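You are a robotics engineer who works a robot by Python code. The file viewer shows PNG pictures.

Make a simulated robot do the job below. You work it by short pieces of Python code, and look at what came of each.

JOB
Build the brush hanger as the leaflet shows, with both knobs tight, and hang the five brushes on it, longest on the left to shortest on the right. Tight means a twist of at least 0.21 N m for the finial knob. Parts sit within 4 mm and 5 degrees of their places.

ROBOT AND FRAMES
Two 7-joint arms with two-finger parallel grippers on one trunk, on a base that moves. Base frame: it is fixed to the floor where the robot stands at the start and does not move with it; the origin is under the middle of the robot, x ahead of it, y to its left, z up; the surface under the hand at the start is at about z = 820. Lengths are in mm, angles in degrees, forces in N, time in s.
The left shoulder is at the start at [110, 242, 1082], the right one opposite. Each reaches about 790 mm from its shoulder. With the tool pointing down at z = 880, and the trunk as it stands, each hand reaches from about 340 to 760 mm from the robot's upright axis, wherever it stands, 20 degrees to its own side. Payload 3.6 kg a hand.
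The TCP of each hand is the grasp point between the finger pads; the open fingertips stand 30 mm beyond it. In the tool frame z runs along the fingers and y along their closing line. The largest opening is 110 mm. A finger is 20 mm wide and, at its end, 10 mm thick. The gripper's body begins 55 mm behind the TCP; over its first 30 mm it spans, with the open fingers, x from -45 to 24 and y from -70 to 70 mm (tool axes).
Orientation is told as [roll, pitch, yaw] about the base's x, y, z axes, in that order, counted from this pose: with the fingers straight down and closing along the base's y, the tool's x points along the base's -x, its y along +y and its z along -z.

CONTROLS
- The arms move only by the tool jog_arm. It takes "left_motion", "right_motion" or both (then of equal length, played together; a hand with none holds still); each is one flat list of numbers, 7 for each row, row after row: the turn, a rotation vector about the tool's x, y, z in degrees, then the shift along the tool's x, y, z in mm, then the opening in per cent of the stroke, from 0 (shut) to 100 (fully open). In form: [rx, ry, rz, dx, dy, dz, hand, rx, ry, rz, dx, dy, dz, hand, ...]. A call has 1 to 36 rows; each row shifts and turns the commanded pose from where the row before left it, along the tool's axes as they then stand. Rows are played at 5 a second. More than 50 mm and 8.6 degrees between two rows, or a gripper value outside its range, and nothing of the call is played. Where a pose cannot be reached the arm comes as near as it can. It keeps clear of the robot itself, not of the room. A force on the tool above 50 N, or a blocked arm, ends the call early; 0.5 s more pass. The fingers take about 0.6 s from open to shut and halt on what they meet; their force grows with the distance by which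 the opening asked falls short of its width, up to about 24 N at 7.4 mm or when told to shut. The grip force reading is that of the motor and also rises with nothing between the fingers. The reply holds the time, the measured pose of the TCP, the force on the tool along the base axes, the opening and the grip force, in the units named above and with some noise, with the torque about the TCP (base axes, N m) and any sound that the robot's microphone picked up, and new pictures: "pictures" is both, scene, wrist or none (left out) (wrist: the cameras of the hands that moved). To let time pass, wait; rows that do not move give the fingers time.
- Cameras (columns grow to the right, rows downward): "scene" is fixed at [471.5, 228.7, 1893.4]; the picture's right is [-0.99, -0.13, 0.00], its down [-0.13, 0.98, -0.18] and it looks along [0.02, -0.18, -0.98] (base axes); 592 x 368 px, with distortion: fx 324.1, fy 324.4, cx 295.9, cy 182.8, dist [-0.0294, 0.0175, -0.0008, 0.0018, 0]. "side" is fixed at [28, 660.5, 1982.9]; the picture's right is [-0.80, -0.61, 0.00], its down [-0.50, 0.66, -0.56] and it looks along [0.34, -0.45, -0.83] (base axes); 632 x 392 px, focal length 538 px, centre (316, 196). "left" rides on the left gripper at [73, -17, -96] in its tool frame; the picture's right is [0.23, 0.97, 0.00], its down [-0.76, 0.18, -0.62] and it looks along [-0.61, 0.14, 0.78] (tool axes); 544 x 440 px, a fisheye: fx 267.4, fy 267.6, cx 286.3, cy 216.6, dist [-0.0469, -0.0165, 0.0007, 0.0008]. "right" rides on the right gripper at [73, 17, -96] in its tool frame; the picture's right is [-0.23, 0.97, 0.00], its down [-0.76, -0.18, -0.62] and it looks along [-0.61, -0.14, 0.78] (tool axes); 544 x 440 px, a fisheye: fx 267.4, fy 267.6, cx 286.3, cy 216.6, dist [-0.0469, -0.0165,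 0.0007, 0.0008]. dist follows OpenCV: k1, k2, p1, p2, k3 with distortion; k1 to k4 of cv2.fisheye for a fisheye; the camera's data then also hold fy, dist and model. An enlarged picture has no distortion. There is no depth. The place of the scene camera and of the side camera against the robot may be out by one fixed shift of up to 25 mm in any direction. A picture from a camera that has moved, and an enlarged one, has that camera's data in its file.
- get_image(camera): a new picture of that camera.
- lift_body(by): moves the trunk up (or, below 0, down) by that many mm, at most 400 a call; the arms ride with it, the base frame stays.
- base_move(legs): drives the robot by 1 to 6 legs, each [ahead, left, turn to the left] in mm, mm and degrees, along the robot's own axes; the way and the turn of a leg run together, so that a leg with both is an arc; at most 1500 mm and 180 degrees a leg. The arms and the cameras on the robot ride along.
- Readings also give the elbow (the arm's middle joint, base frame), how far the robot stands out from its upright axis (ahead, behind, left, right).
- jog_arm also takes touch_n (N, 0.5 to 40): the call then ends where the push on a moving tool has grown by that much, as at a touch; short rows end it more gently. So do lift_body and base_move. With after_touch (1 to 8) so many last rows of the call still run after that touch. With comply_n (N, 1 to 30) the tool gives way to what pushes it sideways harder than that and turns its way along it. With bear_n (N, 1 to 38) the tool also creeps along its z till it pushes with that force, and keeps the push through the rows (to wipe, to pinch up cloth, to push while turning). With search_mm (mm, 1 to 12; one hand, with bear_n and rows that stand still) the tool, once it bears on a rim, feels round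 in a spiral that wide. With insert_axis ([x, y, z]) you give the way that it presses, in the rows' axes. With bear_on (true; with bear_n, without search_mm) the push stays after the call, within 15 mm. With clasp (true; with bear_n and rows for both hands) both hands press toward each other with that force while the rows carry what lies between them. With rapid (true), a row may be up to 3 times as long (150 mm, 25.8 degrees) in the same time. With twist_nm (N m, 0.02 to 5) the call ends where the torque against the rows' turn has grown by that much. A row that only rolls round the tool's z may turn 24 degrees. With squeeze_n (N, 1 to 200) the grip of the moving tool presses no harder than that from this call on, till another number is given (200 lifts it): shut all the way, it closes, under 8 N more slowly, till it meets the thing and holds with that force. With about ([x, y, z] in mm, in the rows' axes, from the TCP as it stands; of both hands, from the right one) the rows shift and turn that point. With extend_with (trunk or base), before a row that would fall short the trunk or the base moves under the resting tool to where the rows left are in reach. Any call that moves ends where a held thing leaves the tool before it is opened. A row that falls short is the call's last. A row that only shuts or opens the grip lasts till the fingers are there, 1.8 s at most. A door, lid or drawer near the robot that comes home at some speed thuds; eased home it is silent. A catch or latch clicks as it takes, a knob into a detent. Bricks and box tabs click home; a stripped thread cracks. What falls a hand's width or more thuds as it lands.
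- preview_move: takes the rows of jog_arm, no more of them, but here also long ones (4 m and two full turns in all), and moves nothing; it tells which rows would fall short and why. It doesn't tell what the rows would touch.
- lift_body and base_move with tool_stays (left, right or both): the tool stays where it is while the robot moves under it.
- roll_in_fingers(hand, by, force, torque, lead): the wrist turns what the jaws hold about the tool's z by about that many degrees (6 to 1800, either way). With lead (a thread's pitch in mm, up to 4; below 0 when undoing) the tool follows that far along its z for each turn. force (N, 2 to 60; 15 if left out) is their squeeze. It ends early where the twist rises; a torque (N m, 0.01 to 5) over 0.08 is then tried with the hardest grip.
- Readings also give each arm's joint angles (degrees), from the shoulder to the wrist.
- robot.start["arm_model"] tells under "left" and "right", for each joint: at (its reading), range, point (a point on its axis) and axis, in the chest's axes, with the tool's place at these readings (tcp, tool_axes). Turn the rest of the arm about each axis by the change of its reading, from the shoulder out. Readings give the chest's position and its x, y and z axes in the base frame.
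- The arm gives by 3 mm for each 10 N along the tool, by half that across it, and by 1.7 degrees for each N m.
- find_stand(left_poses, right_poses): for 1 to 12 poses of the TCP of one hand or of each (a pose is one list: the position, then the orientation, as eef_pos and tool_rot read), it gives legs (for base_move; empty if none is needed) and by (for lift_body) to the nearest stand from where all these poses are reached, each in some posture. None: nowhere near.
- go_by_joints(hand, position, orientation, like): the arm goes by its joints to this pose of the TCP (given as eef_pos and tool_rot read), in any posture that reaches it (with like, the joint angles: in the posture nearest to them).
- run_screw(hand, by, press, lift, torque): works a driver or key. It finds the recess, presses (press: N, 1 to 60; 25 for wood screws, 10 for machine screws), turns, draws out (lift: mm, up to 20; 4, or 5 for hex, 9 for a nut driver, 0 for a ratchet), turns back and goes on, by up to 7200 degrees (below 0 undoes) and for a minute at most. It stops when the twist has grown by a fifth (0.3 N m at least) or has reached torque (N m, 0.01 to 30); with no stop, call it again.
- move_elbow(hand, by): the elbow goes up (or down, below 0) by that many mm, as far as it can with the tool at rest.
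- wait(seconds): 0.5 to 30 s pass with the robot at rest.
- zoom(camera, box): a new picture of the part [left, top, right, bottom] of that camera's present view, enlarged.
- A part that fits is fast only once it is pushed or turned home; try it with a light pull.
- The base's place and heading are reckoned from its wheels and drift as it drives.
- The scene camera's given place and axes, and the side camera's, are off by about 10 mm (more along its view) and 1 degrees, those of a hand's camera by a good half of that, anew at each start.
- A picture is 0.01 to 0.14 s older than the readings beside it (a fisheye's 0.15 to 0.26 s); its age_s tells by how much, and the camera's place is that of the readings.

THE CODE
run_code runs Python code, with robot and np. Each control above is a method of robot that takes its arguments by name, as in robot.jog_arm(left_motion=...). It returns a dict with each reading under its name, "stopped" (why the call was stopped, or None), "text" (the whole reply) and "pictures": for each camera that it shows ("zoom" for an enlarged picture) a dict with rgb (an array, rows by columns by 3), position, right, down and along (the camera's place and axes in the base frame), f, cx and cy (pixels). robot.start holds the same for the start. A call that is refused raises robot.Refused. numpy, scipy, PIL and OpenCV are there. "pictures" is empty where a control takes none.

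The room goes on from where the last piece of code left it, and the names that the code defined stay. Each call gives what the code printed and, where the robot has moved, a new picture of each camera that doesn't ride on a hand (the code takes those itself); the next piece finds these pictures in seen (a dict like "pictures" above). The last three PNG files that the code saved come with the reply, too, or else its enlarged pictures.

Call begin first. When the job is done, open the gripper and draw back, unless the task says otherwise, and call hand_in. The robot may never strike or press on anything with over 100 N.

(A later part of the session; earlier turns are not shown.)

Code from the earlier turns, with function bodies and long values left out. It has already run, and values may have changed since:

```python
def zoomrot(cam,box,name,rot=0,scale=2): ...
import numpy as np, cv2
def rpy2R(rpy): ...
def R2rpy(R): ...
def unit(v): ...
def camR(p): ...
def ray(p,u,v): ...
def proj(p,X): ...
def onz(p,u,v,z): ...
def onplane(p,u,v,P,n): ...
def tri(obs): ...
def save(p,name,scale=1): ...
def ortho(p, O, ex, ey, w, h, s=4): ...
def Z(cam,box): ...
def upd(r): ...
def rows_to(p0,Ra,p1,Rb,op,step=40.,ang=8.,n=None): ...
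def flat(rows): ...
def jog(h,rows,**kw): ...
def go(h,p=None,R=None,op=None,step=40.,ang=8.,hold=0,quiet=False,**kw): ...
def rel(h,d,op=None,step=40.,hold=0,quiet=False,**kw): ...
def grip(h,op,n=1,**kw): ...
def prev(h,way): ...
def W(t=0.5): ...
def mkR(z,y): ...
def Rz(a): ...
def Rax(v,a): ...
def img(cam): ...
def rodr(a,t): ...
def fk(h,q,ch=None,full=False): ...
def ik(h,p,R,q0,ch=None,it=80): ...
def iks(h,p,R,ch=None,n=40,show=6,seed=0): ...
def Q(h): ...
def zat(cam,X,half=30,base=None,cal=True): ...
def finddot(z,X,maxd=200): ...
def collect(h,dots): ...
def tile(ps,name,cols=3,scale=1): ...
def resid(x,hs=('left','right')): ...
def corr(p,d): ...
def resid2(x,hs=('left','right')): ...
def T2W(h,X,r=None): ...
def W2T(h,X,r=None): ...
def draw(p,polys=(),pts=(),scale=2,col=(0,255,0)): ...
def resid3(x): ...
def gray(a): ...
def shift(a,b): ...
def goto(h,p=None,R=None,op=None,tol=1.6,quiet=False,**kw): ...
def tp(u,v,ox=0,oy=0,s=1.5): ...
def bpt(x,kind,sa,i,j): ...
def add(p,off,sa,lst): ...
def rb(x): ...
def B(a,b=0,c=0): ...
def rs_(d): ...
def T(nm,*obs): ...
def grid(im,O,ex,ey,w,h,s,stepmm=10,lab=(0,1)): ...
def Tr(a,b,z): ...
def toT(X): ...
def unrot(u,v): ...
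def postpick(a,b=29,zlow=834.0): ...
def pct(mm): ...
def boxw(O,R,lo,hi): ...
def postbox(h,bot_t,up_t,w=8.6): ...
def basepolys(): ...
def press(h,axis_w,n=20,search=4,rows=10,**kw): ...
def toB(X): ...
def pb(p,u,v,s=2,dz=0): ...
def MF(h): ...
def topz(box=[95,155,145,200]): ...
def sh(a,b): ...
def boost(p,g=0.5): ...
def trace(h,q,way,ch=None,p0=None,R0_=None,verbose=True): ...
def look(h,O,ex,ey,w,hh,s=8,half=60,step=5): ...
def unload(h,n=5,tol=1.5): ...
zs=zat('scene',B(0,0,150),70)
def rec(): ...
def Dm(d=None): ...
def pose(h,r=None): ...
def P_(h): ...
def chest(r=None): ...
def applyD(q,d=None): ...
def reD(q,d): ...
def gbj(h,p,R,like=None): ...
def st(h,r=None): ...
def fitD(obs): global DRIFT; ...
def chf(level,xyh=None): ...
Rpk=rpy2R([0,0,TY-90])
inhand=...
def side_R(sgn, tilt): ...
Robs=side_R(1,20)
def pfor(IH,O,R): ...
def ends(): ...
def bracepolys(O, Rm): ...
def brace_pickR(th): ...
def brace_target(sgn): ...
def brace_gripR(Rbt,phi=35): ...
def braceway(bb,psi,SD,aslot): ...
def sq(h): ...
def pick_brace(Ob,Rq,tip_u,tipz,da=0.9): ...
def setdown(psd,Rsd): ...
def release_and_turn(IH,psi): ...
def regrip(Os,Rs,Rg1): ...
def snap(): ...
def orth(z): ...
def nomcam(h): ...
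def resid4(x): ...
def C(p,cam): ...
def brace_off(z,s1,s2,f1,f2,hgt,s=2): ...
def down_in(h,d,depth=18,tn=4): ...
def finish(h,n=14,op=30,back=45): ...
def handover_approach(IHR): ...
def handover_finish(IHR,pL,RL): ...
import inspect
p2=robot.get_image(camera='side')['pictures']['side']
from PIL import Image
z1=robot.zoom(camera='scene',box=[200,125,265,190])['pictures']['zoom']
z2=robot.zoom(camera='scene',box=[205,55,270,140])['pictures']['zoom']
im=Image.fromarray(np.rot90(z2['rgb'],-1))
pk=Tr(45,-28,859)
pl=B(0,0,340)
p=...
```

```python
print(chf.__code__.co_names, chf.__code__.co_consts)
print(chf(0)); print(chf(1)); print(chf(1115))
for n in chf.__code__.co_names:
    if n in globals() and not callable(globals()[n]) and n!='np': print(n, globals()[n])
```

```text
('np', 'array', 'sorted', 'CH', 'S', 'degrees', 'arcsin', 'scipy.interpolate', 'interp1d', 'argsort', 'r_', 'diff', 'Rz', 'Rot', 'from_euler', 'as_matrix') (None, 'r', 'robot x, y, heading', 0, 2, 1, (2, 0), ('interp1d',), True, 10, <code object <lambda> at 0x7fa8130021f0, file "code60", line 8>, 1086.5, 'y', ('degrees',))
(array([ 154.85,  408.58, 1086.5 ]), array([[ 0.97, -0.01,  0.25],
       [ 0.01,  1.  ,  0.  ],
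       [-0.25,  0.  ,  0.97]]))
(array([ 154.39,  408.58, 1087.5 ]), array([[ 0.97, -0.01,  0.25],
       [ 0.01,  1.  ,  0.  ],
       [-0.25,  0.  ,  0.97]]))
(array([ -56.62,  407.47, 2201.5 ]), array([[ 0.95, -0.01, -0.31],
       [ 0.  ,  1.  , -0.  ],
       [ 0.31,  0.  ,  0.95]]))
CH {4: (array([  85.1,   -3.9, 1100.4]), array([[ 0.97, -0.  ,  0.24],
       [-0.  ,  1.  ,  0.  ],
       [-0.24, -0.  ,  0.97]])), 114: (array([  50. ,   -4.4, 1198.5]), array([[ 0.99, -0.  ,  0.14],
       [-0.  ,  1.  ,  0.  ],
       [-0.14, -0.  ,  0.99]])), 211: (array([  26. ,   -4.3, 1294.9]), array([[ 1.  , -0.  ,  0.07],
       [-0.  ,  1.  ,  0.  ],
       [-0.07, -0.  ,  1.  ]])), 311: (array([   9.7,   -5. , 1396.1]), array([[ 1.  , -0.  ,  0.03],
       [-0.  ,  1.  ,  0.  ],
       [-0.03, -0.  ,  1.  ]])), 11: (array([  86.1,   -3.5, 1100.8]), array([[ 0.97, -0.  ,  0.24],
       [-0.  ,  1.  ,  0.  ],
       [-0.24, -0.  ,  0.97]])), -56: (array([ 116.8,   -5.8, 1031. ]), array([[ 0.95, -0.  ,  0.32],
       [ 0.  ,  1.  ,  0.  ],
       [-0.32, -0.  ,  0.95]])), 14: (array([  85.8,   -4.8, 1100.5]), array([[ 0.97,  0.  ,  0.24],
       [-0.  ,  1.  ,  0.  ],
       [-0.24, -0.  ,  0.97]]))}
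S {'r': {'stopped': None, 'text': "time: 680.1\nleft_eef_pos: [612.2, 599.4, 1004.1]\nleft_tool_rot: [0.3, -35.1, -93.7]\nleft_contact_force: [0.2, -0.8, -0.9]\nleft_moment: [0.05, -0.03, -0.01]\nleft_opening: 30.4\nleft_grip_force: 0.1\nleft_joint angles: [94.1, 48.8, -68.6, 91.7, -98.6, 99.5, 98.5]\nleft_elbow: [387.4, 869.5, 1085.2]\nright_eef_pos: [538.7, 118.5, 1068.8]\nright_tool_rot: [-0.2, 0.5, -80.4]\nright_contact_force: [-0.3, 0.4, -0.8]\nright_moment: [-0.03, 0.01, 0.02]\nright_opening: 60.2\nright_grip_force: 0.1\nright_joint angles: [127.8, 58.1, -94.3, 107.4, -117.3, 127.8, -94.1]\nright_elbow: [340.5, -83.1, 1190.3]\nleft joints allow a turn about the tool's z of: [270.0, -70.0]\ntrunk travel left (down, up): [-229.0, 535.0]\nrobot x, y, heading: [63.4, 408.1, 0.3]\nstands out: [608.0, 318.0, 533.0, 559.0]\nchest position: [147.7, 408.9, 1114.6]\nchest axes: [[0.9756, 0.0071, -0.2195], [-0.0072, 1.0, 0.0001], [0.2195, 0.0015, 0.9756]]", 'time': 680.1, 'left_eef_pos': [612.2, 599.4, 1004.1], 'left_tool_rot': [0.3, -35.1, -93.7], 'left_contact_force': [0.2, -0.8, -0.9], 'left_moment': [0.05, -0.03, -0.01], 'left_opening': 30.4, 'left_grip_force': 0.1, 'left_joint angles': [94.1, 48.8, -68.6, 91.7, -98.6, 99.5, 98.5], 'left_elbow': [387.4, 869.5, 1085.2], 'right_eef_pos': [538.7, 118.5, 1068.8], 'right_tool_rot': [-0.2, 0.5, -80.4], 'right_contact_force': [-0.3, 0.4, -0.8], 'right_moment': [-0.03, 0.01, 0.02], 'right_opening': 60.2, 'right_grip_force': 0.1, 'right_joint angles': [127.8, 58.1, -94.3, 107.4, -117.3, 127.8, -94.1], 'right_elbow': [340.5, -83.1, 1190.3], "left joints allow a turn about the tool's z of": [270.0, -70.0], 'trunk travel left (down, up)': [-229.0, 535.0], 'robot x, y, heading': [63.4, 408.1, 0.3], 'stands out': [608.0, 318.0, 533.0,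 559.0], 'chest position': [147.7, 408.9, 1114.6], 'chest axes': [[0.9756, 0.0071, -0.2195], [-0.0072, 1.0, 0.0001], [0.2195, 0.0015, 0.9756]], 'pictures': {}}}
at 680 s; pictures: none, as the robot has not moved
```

```python
for lv in (28,110,200):
  ch=chf(lv)
  for nm,p,yaw in (('pick',pk,-86.2),('place',pl,-3.7),('pick',pk,93.8),('place',pl,176.3)):
    print(lv,nm,yaw)
    iks('right',p,rpy2R([0,0,yaw]),ch=ch,n=20,show=3)
```

```text
28 pick -86.2
  margin 14 [  51.   66.  -35.   99. -150.  123. -113.] elbow [ 273. -110. 1013.]
  margin 10 [ 67. -13.  57.  99.  59. 154. 133.] elbow [424. 214. 942.]
  margin 9 [ 131.   68. -138.   99. -105.   80.  -91.] elbow [ 293. -115. 1155.]
28 place -3.7
  margin 6 [ 139.    2.  -97.   57. -104.  132. -166.] elbow [ 417.  189. 1294.]
  margin 2 [ 156.   -6. -131.   57.  -61.  113. -170.] elbow [ 365.  221. 1344.]
  margin 1 [ 133.    2.  -84.   57. -123.  144. -171.] elbow [ 432.  189. 1270.]
28 pick 93.8
  margin 10 [-56. 109.  53.  99. 119. -85. -43.] elbow [ 288. -119. 1138.]
  margin 9 [  39.   50.   -9.   99.  121. -155.  -13.] elbow [282. -68. 941.]
  margin 8 [132.  -3. 139.  99.  44.  52.   3.] elbow [ 447.  166. 1243.]
28 place 176.3
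  margin 18 [ 152.   -3. -123.   57.  -70.  116.   13.] elbow [ 377.  210. 1335.]
  margin 12 [ 129.    1.  -77.   57. -136.  152.    4.] elbow [ 440.  191. 1256.]
  margin 6 [ 127.    0.  -73.   57. -146.  158.   -1.] elbow [ 444.  194. 1248.]
110 pick -86.2
  margin 12 [  57.  -11.   59.   87.   -0. -130.   75.] elbow [ 378.  206. 1001.]
  margin 11 [ 57. -11.  59.  87.  86. 130. 161.] elbow [ 379.  206. 1001.]
  margin 11 [ 110.   59. -136.   87.  -98.   64.  -89.] elbow [ 315.  -89. 1210.]
110 place -3.7
  margin 11 [ 119.    4.  -87.   63. -120.  130. -161.] elbow [ 426.  177. 1308.]
  margin 11 [ 143.   -5. -132.   63.  -59.   98. -161.] elbow [ 367.  216. 1399.]
  margin 10 [ 109.    2.  -69.   63.  154. -152.  131.] elbow [ 439.  187. 1265.]
110 pick 93.8
  margin 57 [ 67.  65. -74.  87. 105. -92. -45.] elbow [ 277. -102. 1120.]
  margin 31 [  34.   42.  -12.   87.   94. -133.  -38.] elbow [263. -38. 994.]
  margin 14 [ 33.  28.   5.  87. 143. 150.  18.] elbow [276.  17. 957.]
110 place 176.3
  margin 20 [ 112.    3.  -74.   63. -141.  144.   11.] elbow [ 436.  183. 1278.]
  margin 13 [ 144.   -6. -134.   63.  -57.   98.   18.] elbow [ 364.  219. 1401.]
  margin 11 [ 109.    2.  -69.   63. -153.  152.    4.] elbow [ 439.  187. 1265.]
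200 pick -86.2
  margin 18 [  47.   -5.   55.   68.    0. -112.   76.] elbow [ 335.  171. 1065.]
  margin 15 [  52.   -8.   67.   68.  -13. -105.   68.] elbow [ 352.  187. 1085.]
  margin 13 [  56.  -10.   72.   68.  -20. -101.   63.] elbow [ 361.  192. 1097.]
200 place -3.7
  margin 15 [ 102.    4.  -84.   65. -129.  124. -157.] elbow [ 422.  174. 1332.]
  margin 13 [ 101.    4.  -81.   65. -133.  127. -159.] elbow [ 423.  175. 1325.]
  margin 13 [ 130.   -5. -134.   65.  -59.   86. -155.] elbow [ 374.  218. 1449.]
200 pick 93.8
  margin 45 [  30.   25.    2.   68.   62. -119.  -64.] elbow [ 264.   37. 1044.]
  margin 45 [  64.   54.  -88.   68. -119.   74.   81.] elbow [ 294.  -67. 1183.]
  margin 37 [  32.   14.   18.   68.   46. -123.  -73.] elbow [ 279.   84. 1033.]
200 place 176.3
  margin 27 [ 102.    4.  -82.   65. -131.  125.   22.] elbow [ 422.  174. 1329.]
  margin 27 [ 101.    4.  -81.   65.  137. -127.  -69.] elbow [ 423.  175. 1325.]
  margin 22 [ 108.    4.  -94.   65.  142. -114.  -77.] elbow [ 416.  173. 1359.]
at 680 s; pictures: none, as the robot has not moved
```

```python
upd(robot.lift_body(by=165)); st('left'); st('right'); print(chest()[0], Q('left'), Q('right'))
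SN=B(-124.5,0,300); SF=B(124.5,0,300)
def rawz(cam,X,half=12):
    base=robot.get_image(camera=cam)['pictures'][cam]
    bp=C(base,cam)
    u,v=proj(bp,X)
    return u,v
for cam in ('scene','side'):
    for X in (SN,SF): print(cam, rawz(cam,X))
zs=[zat(cam,X,half=25) for cam in ('scene','side') for X in (SN,SF)]
print([z['rgb'].shape for z in zs],[z['f'] for z in zs])
tile(zs,'a.png',cols=2,scale=1.5)
```

```text
left t 682.6 pos [ 614.1  600.8 1167.7] rot [  0.  -35.2 -93.7] F [0.6, -0.3, 0.1] M [0.02, 0.0, -0.02] open 30.4 grip 0.1 stopped: None
right t 682.6 pos [ 540.   119.5 1231.8] rot [  0.    0.2 -80.2] F [0.2, -0.8, -0.2] M [0.01, -0.02, 0.0] open 60.2 grip 0.1 stopped: None
[  98.1  407.4 1278.7] [ 89.3  41.1 -72.5  75.3 -98.7 102.   89. ] [ 121.3   51.4 -100.9   95.2 -114.4  122.1  -97.8]
Traceback (most recent call last):
  File "code124", line 9, in <module>
    for X in (SN,SF): print(cam, rawz(cam,X))
                                 ~~~~^^^^^^^
  File "code124", line 6, in rawz
    u,v=proj(bp,X)
    ^^^
ValueError: not enough values to unpack (expected 2, got 1)
at 683 s; pictures: scene, side
```

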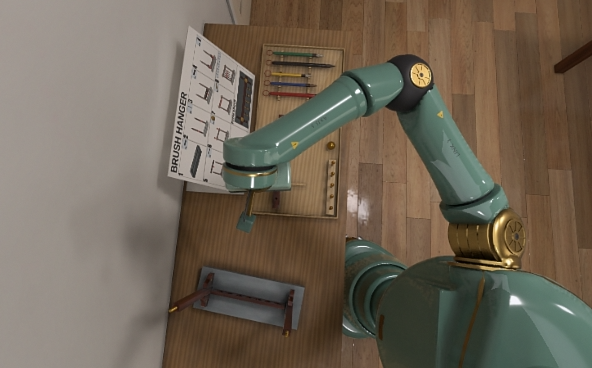

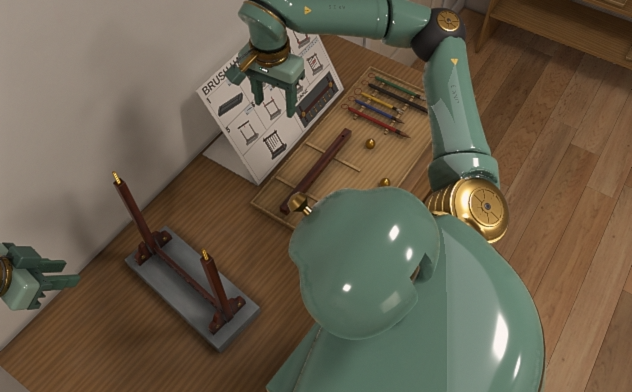

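```python
zs=[zat(cam,X,half=25) for cam in ('scene','side') for X in (SN,SF)]
print([z['rgb'].shape for z in zs],[z['f'] for z in zs])
tile(zs,'a.png',cols=2,scale=1.5)
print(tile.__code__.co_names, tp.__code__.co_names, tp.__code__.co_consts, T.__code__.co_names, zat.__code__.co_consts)
```

```text
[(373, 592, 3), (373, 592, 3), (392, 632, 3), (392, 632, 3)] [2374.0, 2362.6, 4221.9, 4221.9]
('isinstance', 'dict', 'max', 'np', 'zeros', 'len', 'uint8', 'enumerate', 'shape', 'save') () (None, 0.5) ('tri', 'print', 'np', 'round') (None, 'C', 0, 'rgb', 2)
at 683 s; pictures: a.png
```

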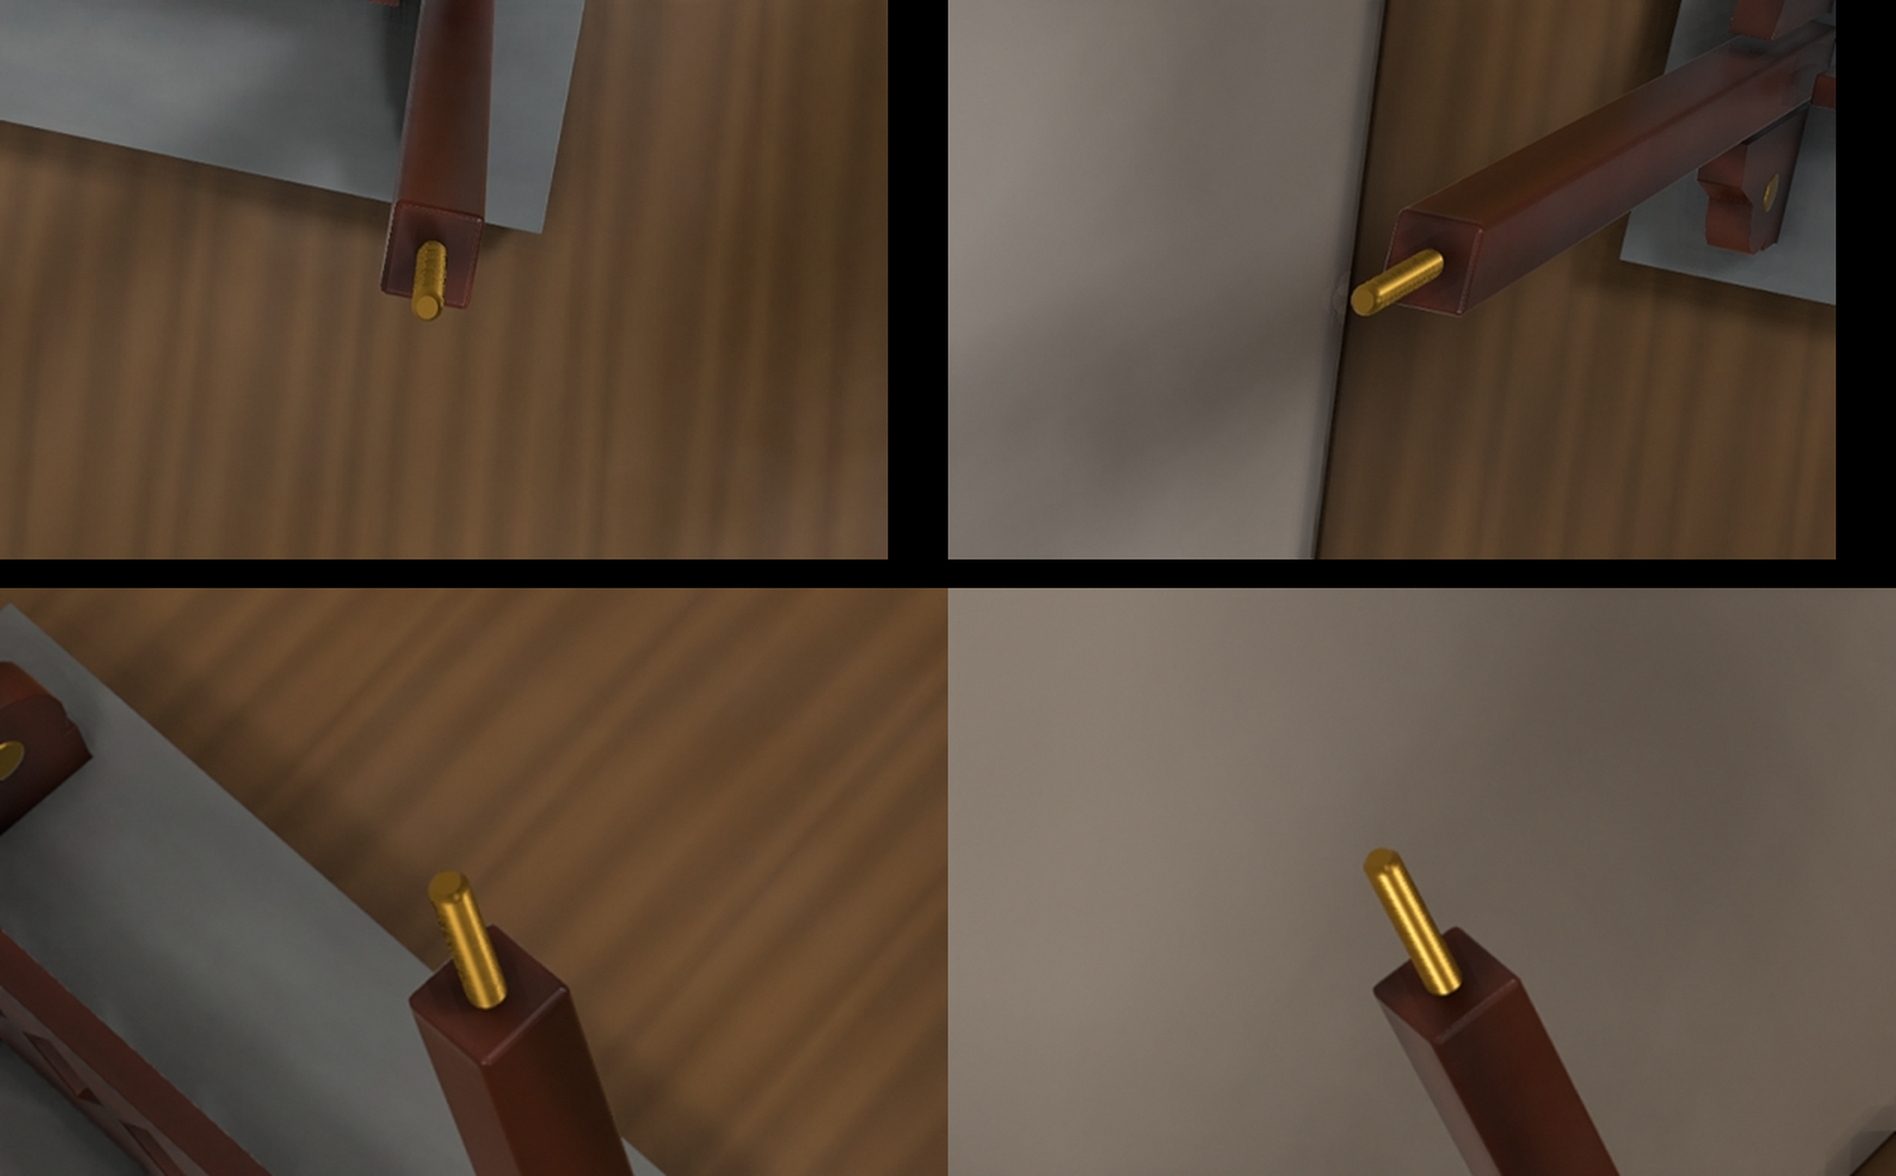

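```python
def tq(u,v,i,cell=(632,392),cols=2,s=1.5):
    return ((u+.5)/s-.5-cell[0]*(i%cols), (v+.5)/s-.5-cell[1]*(i//cols))
ZS0=zs
UV0=[tq(427.5,307.5,0),tq(1363,301,1),tq(446.5,884,2),tq(1378.5,860,3)]
TN=T('near',(zs[0],UV0[0]),(zs[2],UV0[2])); TF=T('far',(zs[1],UV0[1]),(zs[3],UV0[3]))
print(TN,TF)
for z_ in (1158,):
  for i in range(4): print(i, toB(onz(zs[i],*UV0[i],z_)).round(1))
print(np.linalg.norm(onz(zs[0],*UV0[0],1158)-onz(zs[1],*UV0[1],1158)),np.linalg.norm(onz(zs[2],*UV0[2],1158)-onz(zs[3],*UV0[3],1158)))
q=trace('right',Q('right'),[(Tr(45,-28,1000),Rpk),(Tr(45,-28,859),Rpk),(Tr(45,-28,1250),Rpk),(B(0,-150,400),rpy2R([0,0,-45])),(B(0,0,345),rpy2R([0,0,-3.7]))])
```

```text
near [ 458.14  422.42 1155.88] [0.7 0.7]
far [ 707.62  405.76 1159.84] [0.5 0.5]
[ 458.14  422.42 1155.88] [ 707.62  405.76 1159.84]
0 [-122.2    4.1  305. ]
1 [127.5   3.6 305. ]
2 [-124.4    4.2  305. ]
3 [129.3   3.3 305. ]
249.73481875113927 253.6991666338584
    [ 547.  -25. 1000.] [  93.   65. -105.   87. -116.   89.  -97.] 0.0 elbow [ 279. -103. 1267.]
    [547. -25. 859.] [  75.   56. -104.   72. -110.   68.  -94.] 0.1 elbow [ 307.  -74. 1203.]
    [ 547.  -25. 1250.] [ 128.   61. -109.   81. -123.  130. -121.] 0.0 elbow [ 274.  -91. 1367.]
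    [ 571.  261. 1253.] [ 119.   28.  -96.   82. -111.  121. -122.] 0.0 elbow [ 384.   45. 1393.]
    [ 580.  410. 1198.] [ 112.    5.  -97.   67. -109.  113. -152.] 0.0 elbow [ 419.  171. 1368.]
at 683 s; pictures: none, as the robot has not moved
```

```python
ea=Tr(1,0,0)-Tr(0,0,0); eb=Tr(0,1,0)-Tr(0,0,0)
goto('right',Tr(45,70,960),Rpk,op=pct(60))
W(0.5)
g1,z1=look('right',Tr(15,75,856),ea,eb,60,60,s=10,half=70)
goto('right',Tr(45,-140,960),Rpk)
W(0.5)
g2,z2=look('right',Tr(15,-190,856),ea,eb,60,60,s=10,half=70)
tile([g1,g2,z1,z2],'a.png',cols=2,scale=1)
```

```text
right t 686.0 pos [540.3  72.2 960.9] rot [ -0.1  -0.3 -86.3] F [0.2, 0.6, -0.7] M [0.01, 0.01, -0.01] open 60.2 grip 0.0 stopped: None
right t 689.7 pos [ 555.6 -136.6  960.7] rot [ -0.1  -0.1 -86.2] F [-0.2, -0.2, -0.6] M [-0.01, 0.01, -0.02] open 60.2 grip 0.0 stopped: None
at 690 s; pictures: scene, side, a.png
```

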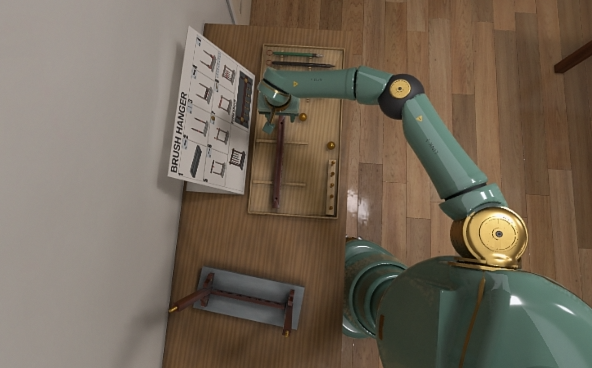

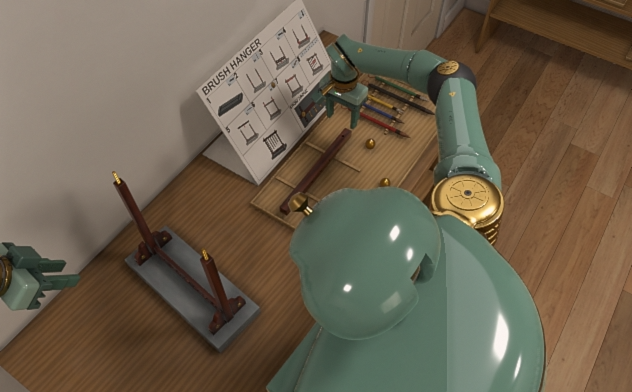

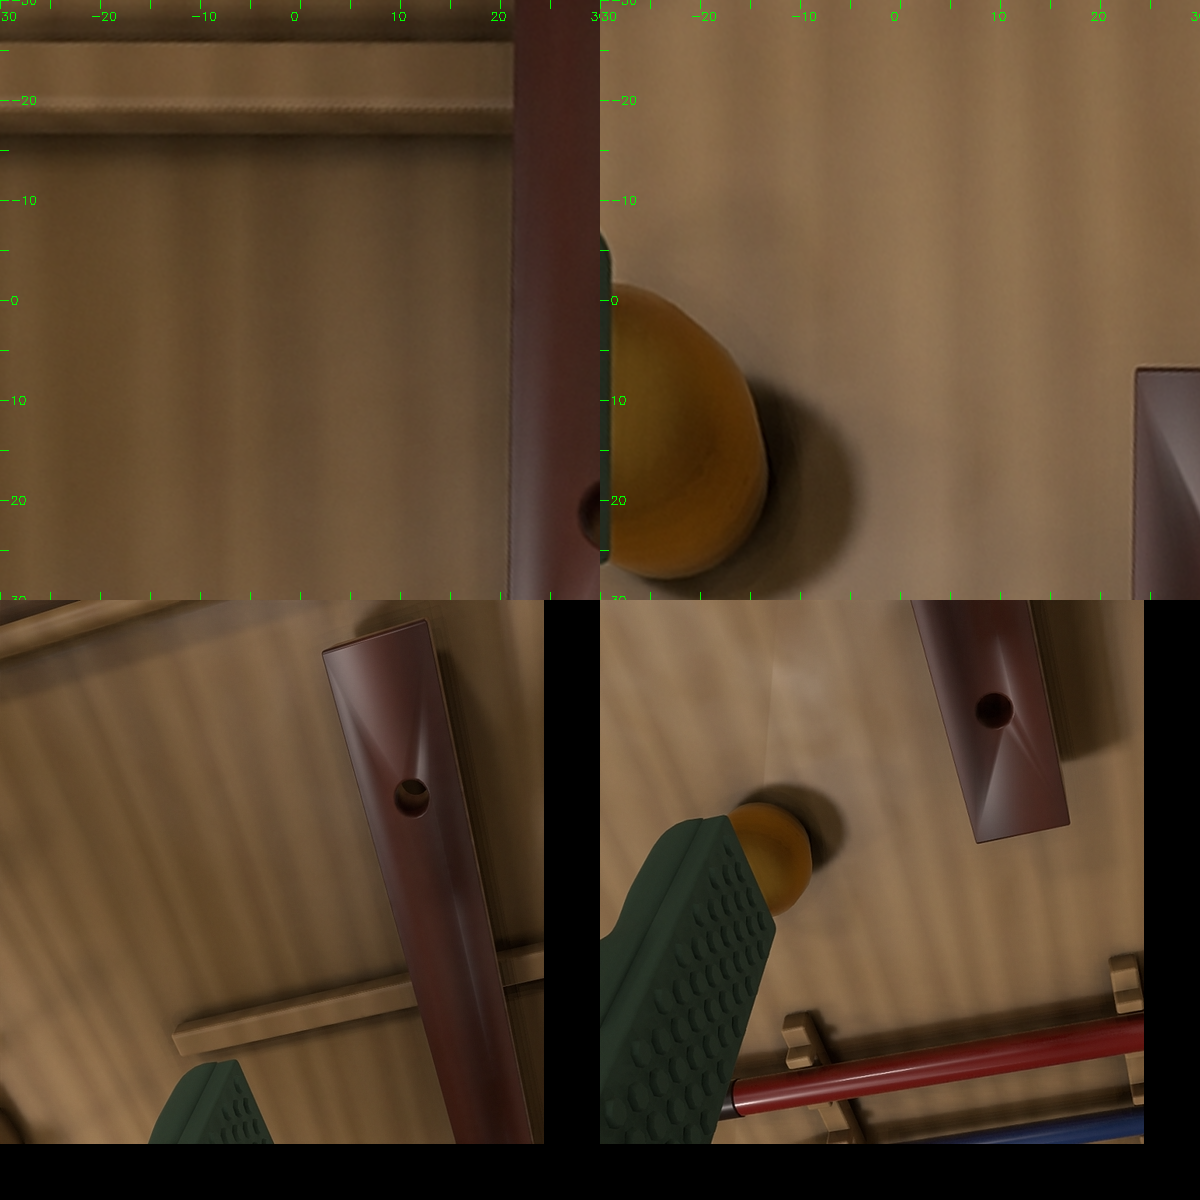

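```python
H1=onz(z1,411.5,197.5,856); H2=onz(z2,394.5,110.5,856)
print(toT(H1),toT(H2),np.linalg.norm(H1-H2))
for z,uvs in ((z1,[(322.5,52),(428,19)]),(z2,[(377,243),(470,224)])):
    print([toT(onz(z,u,v,856)).round(1) for u,v in uvs])
d=H1-H2; print(np.degrees(np.arctan2(d[1],d[0]))-90)
```

```text
[ 46.73  96.4  856.  ] [  49.11 -153.69  856.  ] 250.10493708144048
[array([ 35.9, 125.6, 856. ]), array([ 57.6, 126. , 856. ])]
[array([  38.7, -183.2,  856. ]), array([  60.1, -183.1,  856. ])]
4.3450591268506
at 690 s; pictures: none, as the robot has not moved
```

```python
HC=(H1+H2)/2
Rbm=rpy2R([0,0,-90+4.35])
goto('right',[HC[0],HC[1],930],Rbm,op=pct(44))
r=goto('right',[HC[0],HC[1],895],Rbm,tol=0.8)
r=go('right',[HC[0],HC[1],860],Rbm,step=12,touch_n=5)
W(0.5); st('right')
z=img('right'); save(z,'a.png',1.5)
```

```text
right t 692.8 pos [549.6 -26.6 930.1] rot [  0.3  -0.3 -85.8] F [0.0, 0.2, -0.6] M [0.01, 0.03, 0.0] open 44.0 grip 0.0 stopped: None
right t 695.0 pos [548.5 -25.3 893.9] rot [  0.1   0.1 -85.7] F [0.7, 0.1, 0.4] M [0.01, -0.04, 0.02] open 44.0 grip 0.1 stopped: None
right t 696.9 pos [551.1 -24.6 859.8] rot [  0.1   0.2 -85.7] F [-0.3, -0.4, -0.6] M [-0.01, -0.03, 0.02] open 44.0 grip 0.0 stopped: None
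right t 697.4 pos [550.9 -24.7 859.8] rot [  0.2   0.  -85.7] F [0.1, -0.7, 0.3] M [0.04, 0.0, -0.01] open 44.0 grip 0.1 stopped: None
at 697 s; pictures: scene, side, a.png
```

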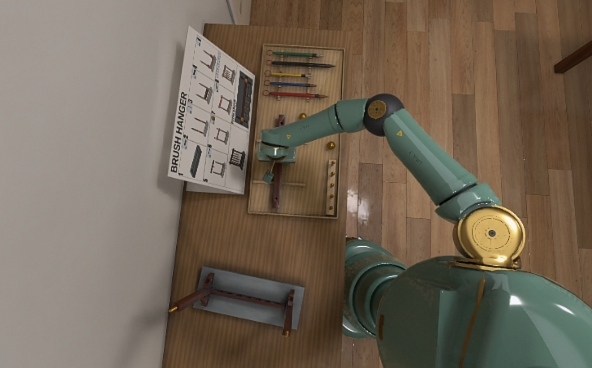

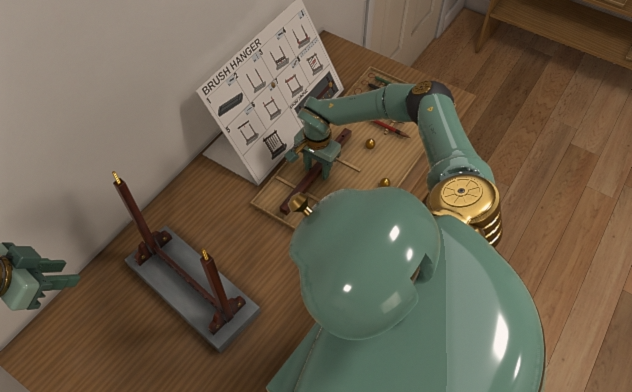

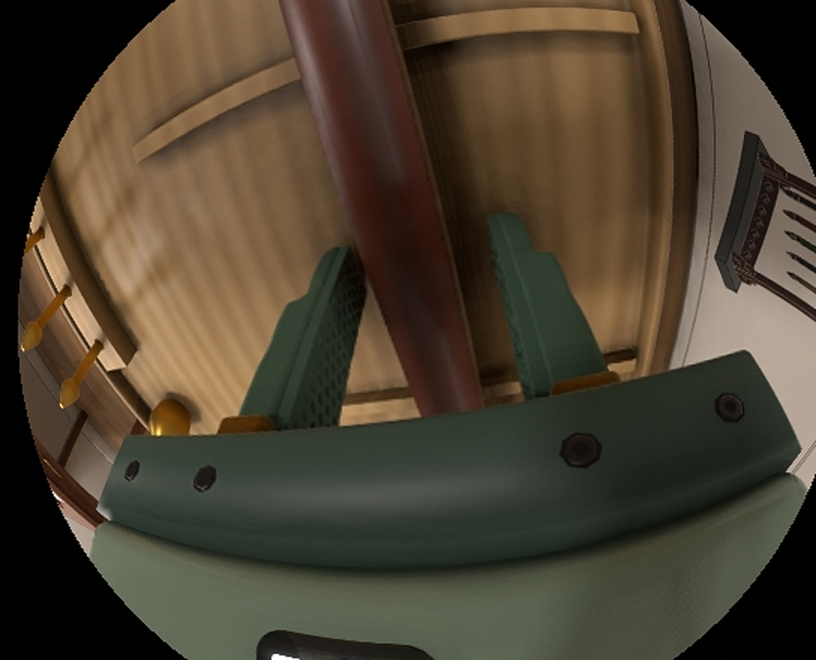

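```python
grip('right',0,n=2,squeeze_n=200); W(0.5); st('right')
pg,Rg=pose('right')
print(pg-HC)
rel('right',[0,0,30],step=10); W(0.5); st('right')
rel('right',[0,0,70],step=25); W(0.5); st('right')
z=img('right'); save(z,'a.png',1.5)
# observer pose for the left hand
Rlo=side_R(-1,10)
print(R2rpy(Rlo))
q=trace('left',Q('left'),[(B(0,200,290),side_R(-1,30)),(B(0,170,260),side_R(-1,0))])
```

```text
right t 698.3 pos [551.6 -25.1 859.7] rot [  0.    0.  -85.7] F [0.7, -0.2, -0.3] M [0.01, -0.01, 0.04] open 21.9 grip 23.6 stopped: None
right t 698.8 pos [551.  -25.6 860.1] rot [  0.    0.  -85.7] F [0.4, -0.3, -0.5] M [0.0, -0.02, 0.02] open 21.9 grip 24.1 stopped: None
[ 1.29 -0.19  4.1 ]
right t 699.7 pos [549.4 -24.5 893.1] rot [  0.    0.  -85.7] F [0.0, 0.0, -1.6] M [-0.01, -0.01, -0.03] open 21.9 grip 24.1 stopped: None
right t 700.2 pos [549.4 -24.6 892.8] rot [  0.    0.  -85.7] F [0.1, -0.2, -1.0] M [0.0, 0.0, 0.0] open 21.9 grip 23.7 stopped: None
right t 701.4 pos [550.3 -25.3 962.3] rot [ -0.1   0.  -85.7] F [-0.3, -0.3, -2.4] M [0.01, -0.01, 0.01] open 21.9 grip 23.9 stopped: None
right t 701.9 pos [550.4 -25.1 962.2] rot [ -0.1   0.  -85.7] F [-0.5, -0.6, -1.2] M [0.01, 0.0, 0.0] open 21.9 grip 24.7 stopped: None
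[ 0.   80.   86.32]
    [ 593.  610. 1143.] [ 71.  47. -59.  77. -80.  93. -99.] 0.0 elbow [ 331.  863. 1201.]
    [ 591.  580. 1113.] [  54.   39.  -49.   68.  -60.   91. -117.] 0.0 elbow [ 321.  832. 1128.]
at 702 s; pictures: scene, side, a.png
```

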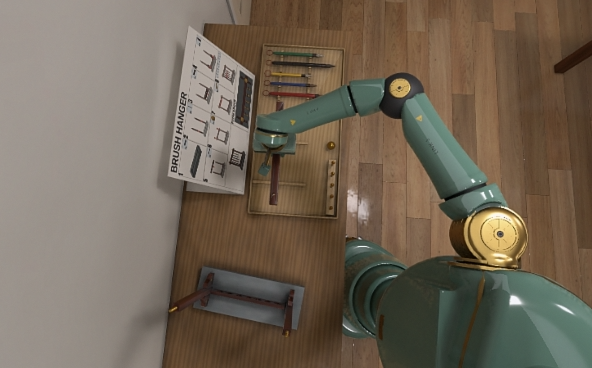

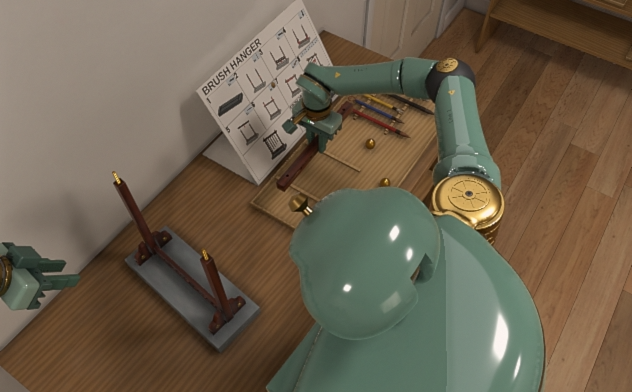

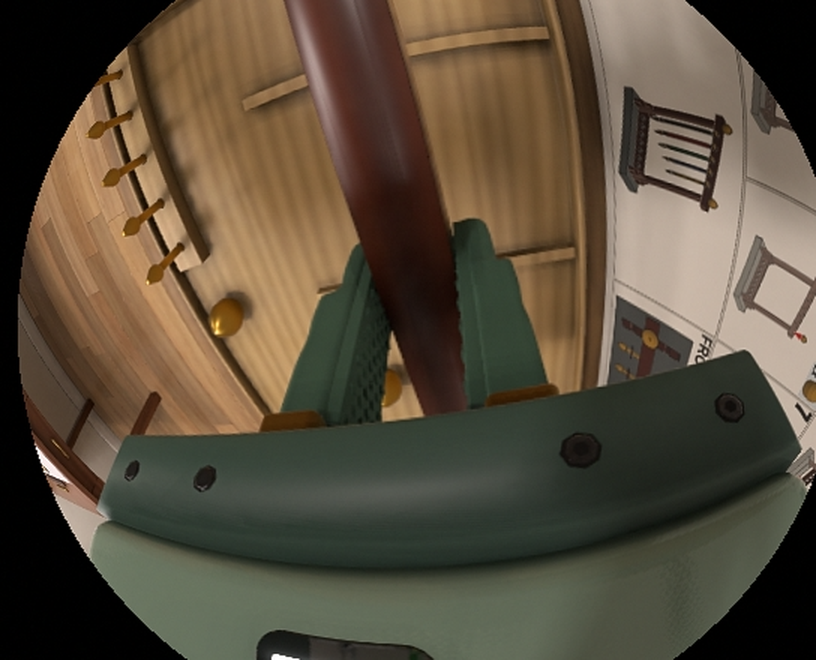

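```python
IHb=inhand('right',HC+np.array([0,0,962.2-860]),np.eye(3))
q=trace('left',Q('left'),[(B(0,200,290),side_R(-1,30)),(B(0,170,225),side_R(-1,-8))])
goto('left',B(0,200,290),side_R(-1,30),op=0); print(Q('left'))
goto('left',B(0,170,225),side_R(-1,-8)); print(Q('left'))
goto('right',[550,-10,1230],Rbm)
goto('right',[560,150,1240],Rbm)
Rbp=rpy2R([0,0,-3.8])
goto('right',B(0,-130,390),rpy2R([0,0,-40])); print(Q('right'))
goto('right',B(2,4,365),Rbp); print(Q('right'))
W(0.5)
z=img('left'); save(z,'a.png',2)
```

```text
[ 593.  610. 1143.] [ 71.  47. -59.  77. -80.  93. -99.] 0.0 elbow [ 331.  863. 1201.]
    [ 591.  580. 1078.] [  51.   35.  -48.   59.  -57.   98. -129.] 0.1 elbow [ 322.  810. 1106.]
left t 708.7 pos [ 592.8  609.9 1142.5] rot [-0.3 59.9 86. ] F [0.5, 0.0, 0.3] M [0.03, 0.07, -0.01] open 0.1 grip 17.0 stopped: None
[ 71.   47.1 -58.5  77.3 -80.1  93.  -99.2]
left t 710.9 pos [ 590.6  579.5 1078.4] rot [178.9  82.3 -94.8] F [1.2, -0.2, -0.3] M [0.01, 0.03, 0.01] open 0.1 grip 16.7 stopped: None
[  50.4   34.6  -47.2   59.7  -57.7   97.7 -127.7]
right t 713.1 pos [ 550.2  -10.2 1230.8] rot [  0.   -0.1 -85.7] F [1.3, 0.5, -1.3] M [-0.05, 0.0, 0.0] open 21.9 grip 24.2 stopped: None
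right t 714.7 pos [ 560.2  150.1 1240.3] rot [  0.2   0.1 -85.7] F [0.4, 0.0, -1.7] M [0.0, -0.03, 0.02] open 21.9 grip 24.1 stopped: None
right t 717.2 pos [ 571.4  280.8 1242.5] rot [ -0.2   0.2 -40. ] F [0.8, 0.6, -1.5] M [-0.05, -0.01, -0.02] open 21.9 grip 23.9 stopped: None
[ 117.2   25.8  -95.9   81.5 -111.3  120.3 -124.7]
right t 720.2 pos [ 583.2  415.2 1217.3] rot [-0.2  0.4 -3.9] F [-0.2, 0.5, -0.9] M [-0.04, -0.02, 0.04] open 21.9 grip 23.9 stopped: None
[ 114.3    2.9  -97.7   62.8 -107.1  114.6 -154.6]
at 721 s; pictures: scene, side, a.png
```

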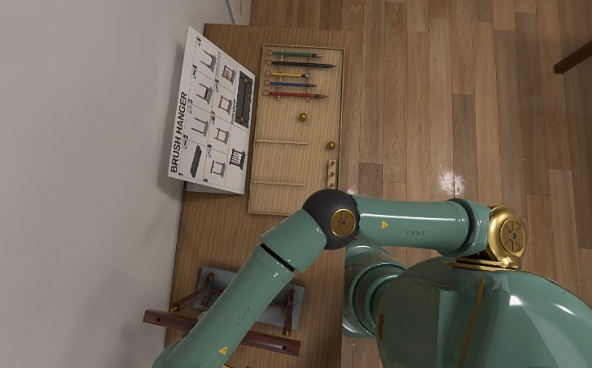

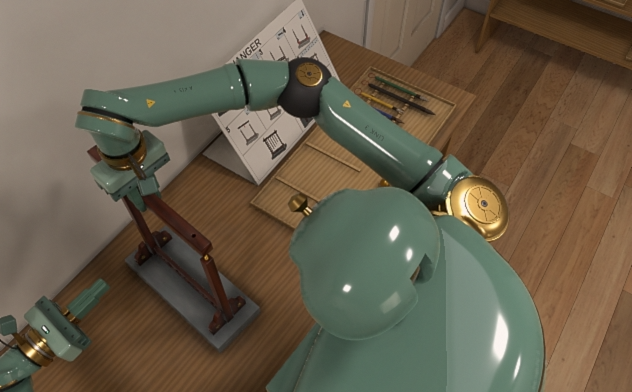

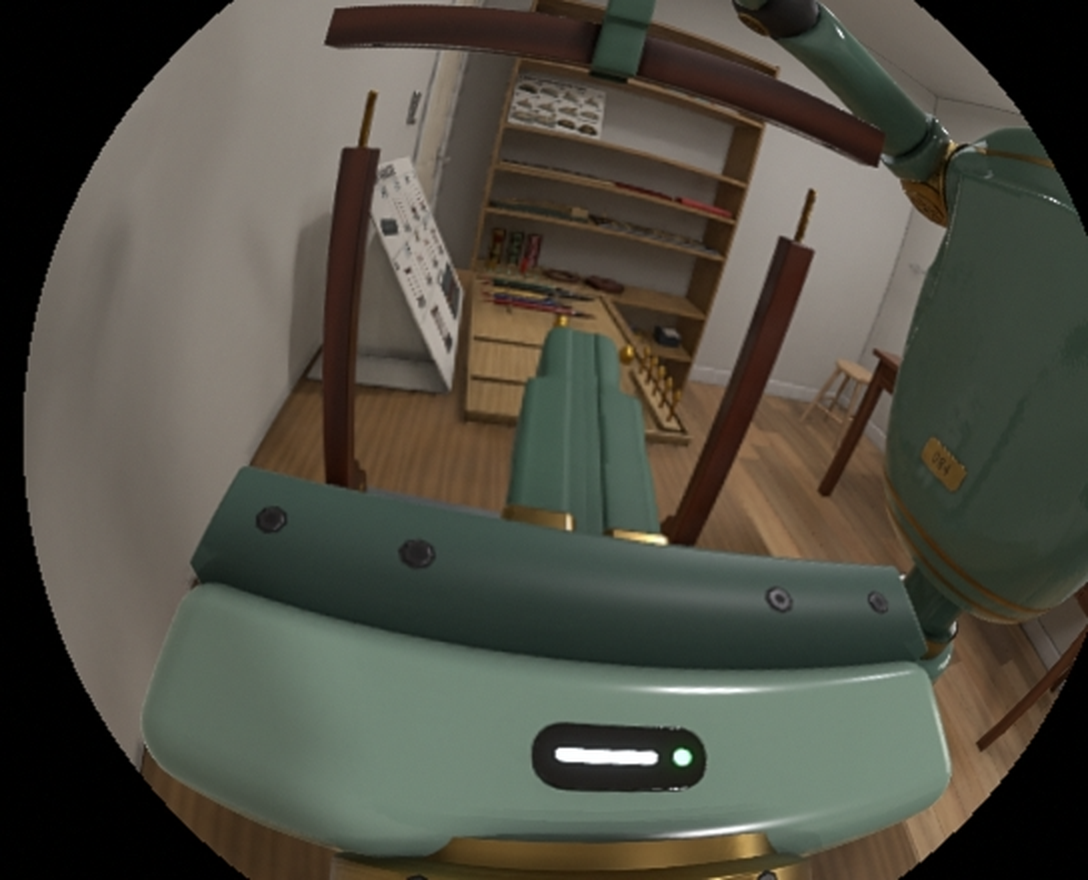

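```python
goto('left',B(0,150,150),side_R(-1,-25)); print(Q('left'))
r=go('right',B(2.5,4,343),Rbp,step=10,touch_n=3); W(0.5); st('right')
def views():
    zs=[zat('scene',B(-122,4,333),half=25),zat('scene',B(127,4,333),half=25),zat('side',B(-122,4,333),half=25),zat('side',B(127,4,333),half=25),zat('left',B(-122,4,305),half=30),zat('left',B(127,4,305),half=30)]
    print([z['rgb'].shape for z in zs])
    tile(zs[:4],'a.png',cols=2,scale=1.5); tile([boost(z,0.6) for z in zs[4:]],'b.png',cols=2,scale=1.5)
    return zs
zs=views()
```

```text
left t 722.7 pos [ 588.7  561.  1008.2] rot [179.7  65.8 -93.6] F [0.9, 0.0, 0.2] M [0.02, 0.01, 0.0] open 0.1 grip 16.3 stopped: None
    left hand out of reach, approached as far as the arm can: row 1 (row 1: joint 7 at its end (1 is at the shoulder); short by 5.0 mm and 1.0 degrees)
[  55.9   11.7  -55.3   10.   -68.5  140.  -172. ]
right t 724.1 pos [ 583.5  414.7 1194.2] rot [-0.1 -0.2 -3.8] F [-1.3, -0.7, -0.8] M [-0.01, -0.03, -0.02] open 21.9 grip 23.8 stopped: None
right t 724.6 pos [ 583.5  414.7 1194.1] rot [-0.1 -0.2 -3.8] F [-0.1, -0.1, -1.5] M [-0.02, -0.02, -0.04] open 21.9 grip 24.6 stopped: None
[(373, 592, 3), (373, 592, 3), (392, 632, 3), (392, 632, 3), (544, 544, 3), (544, 544, 3)]
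at 725 s; pictures: scene, side, a.png, b.png
```

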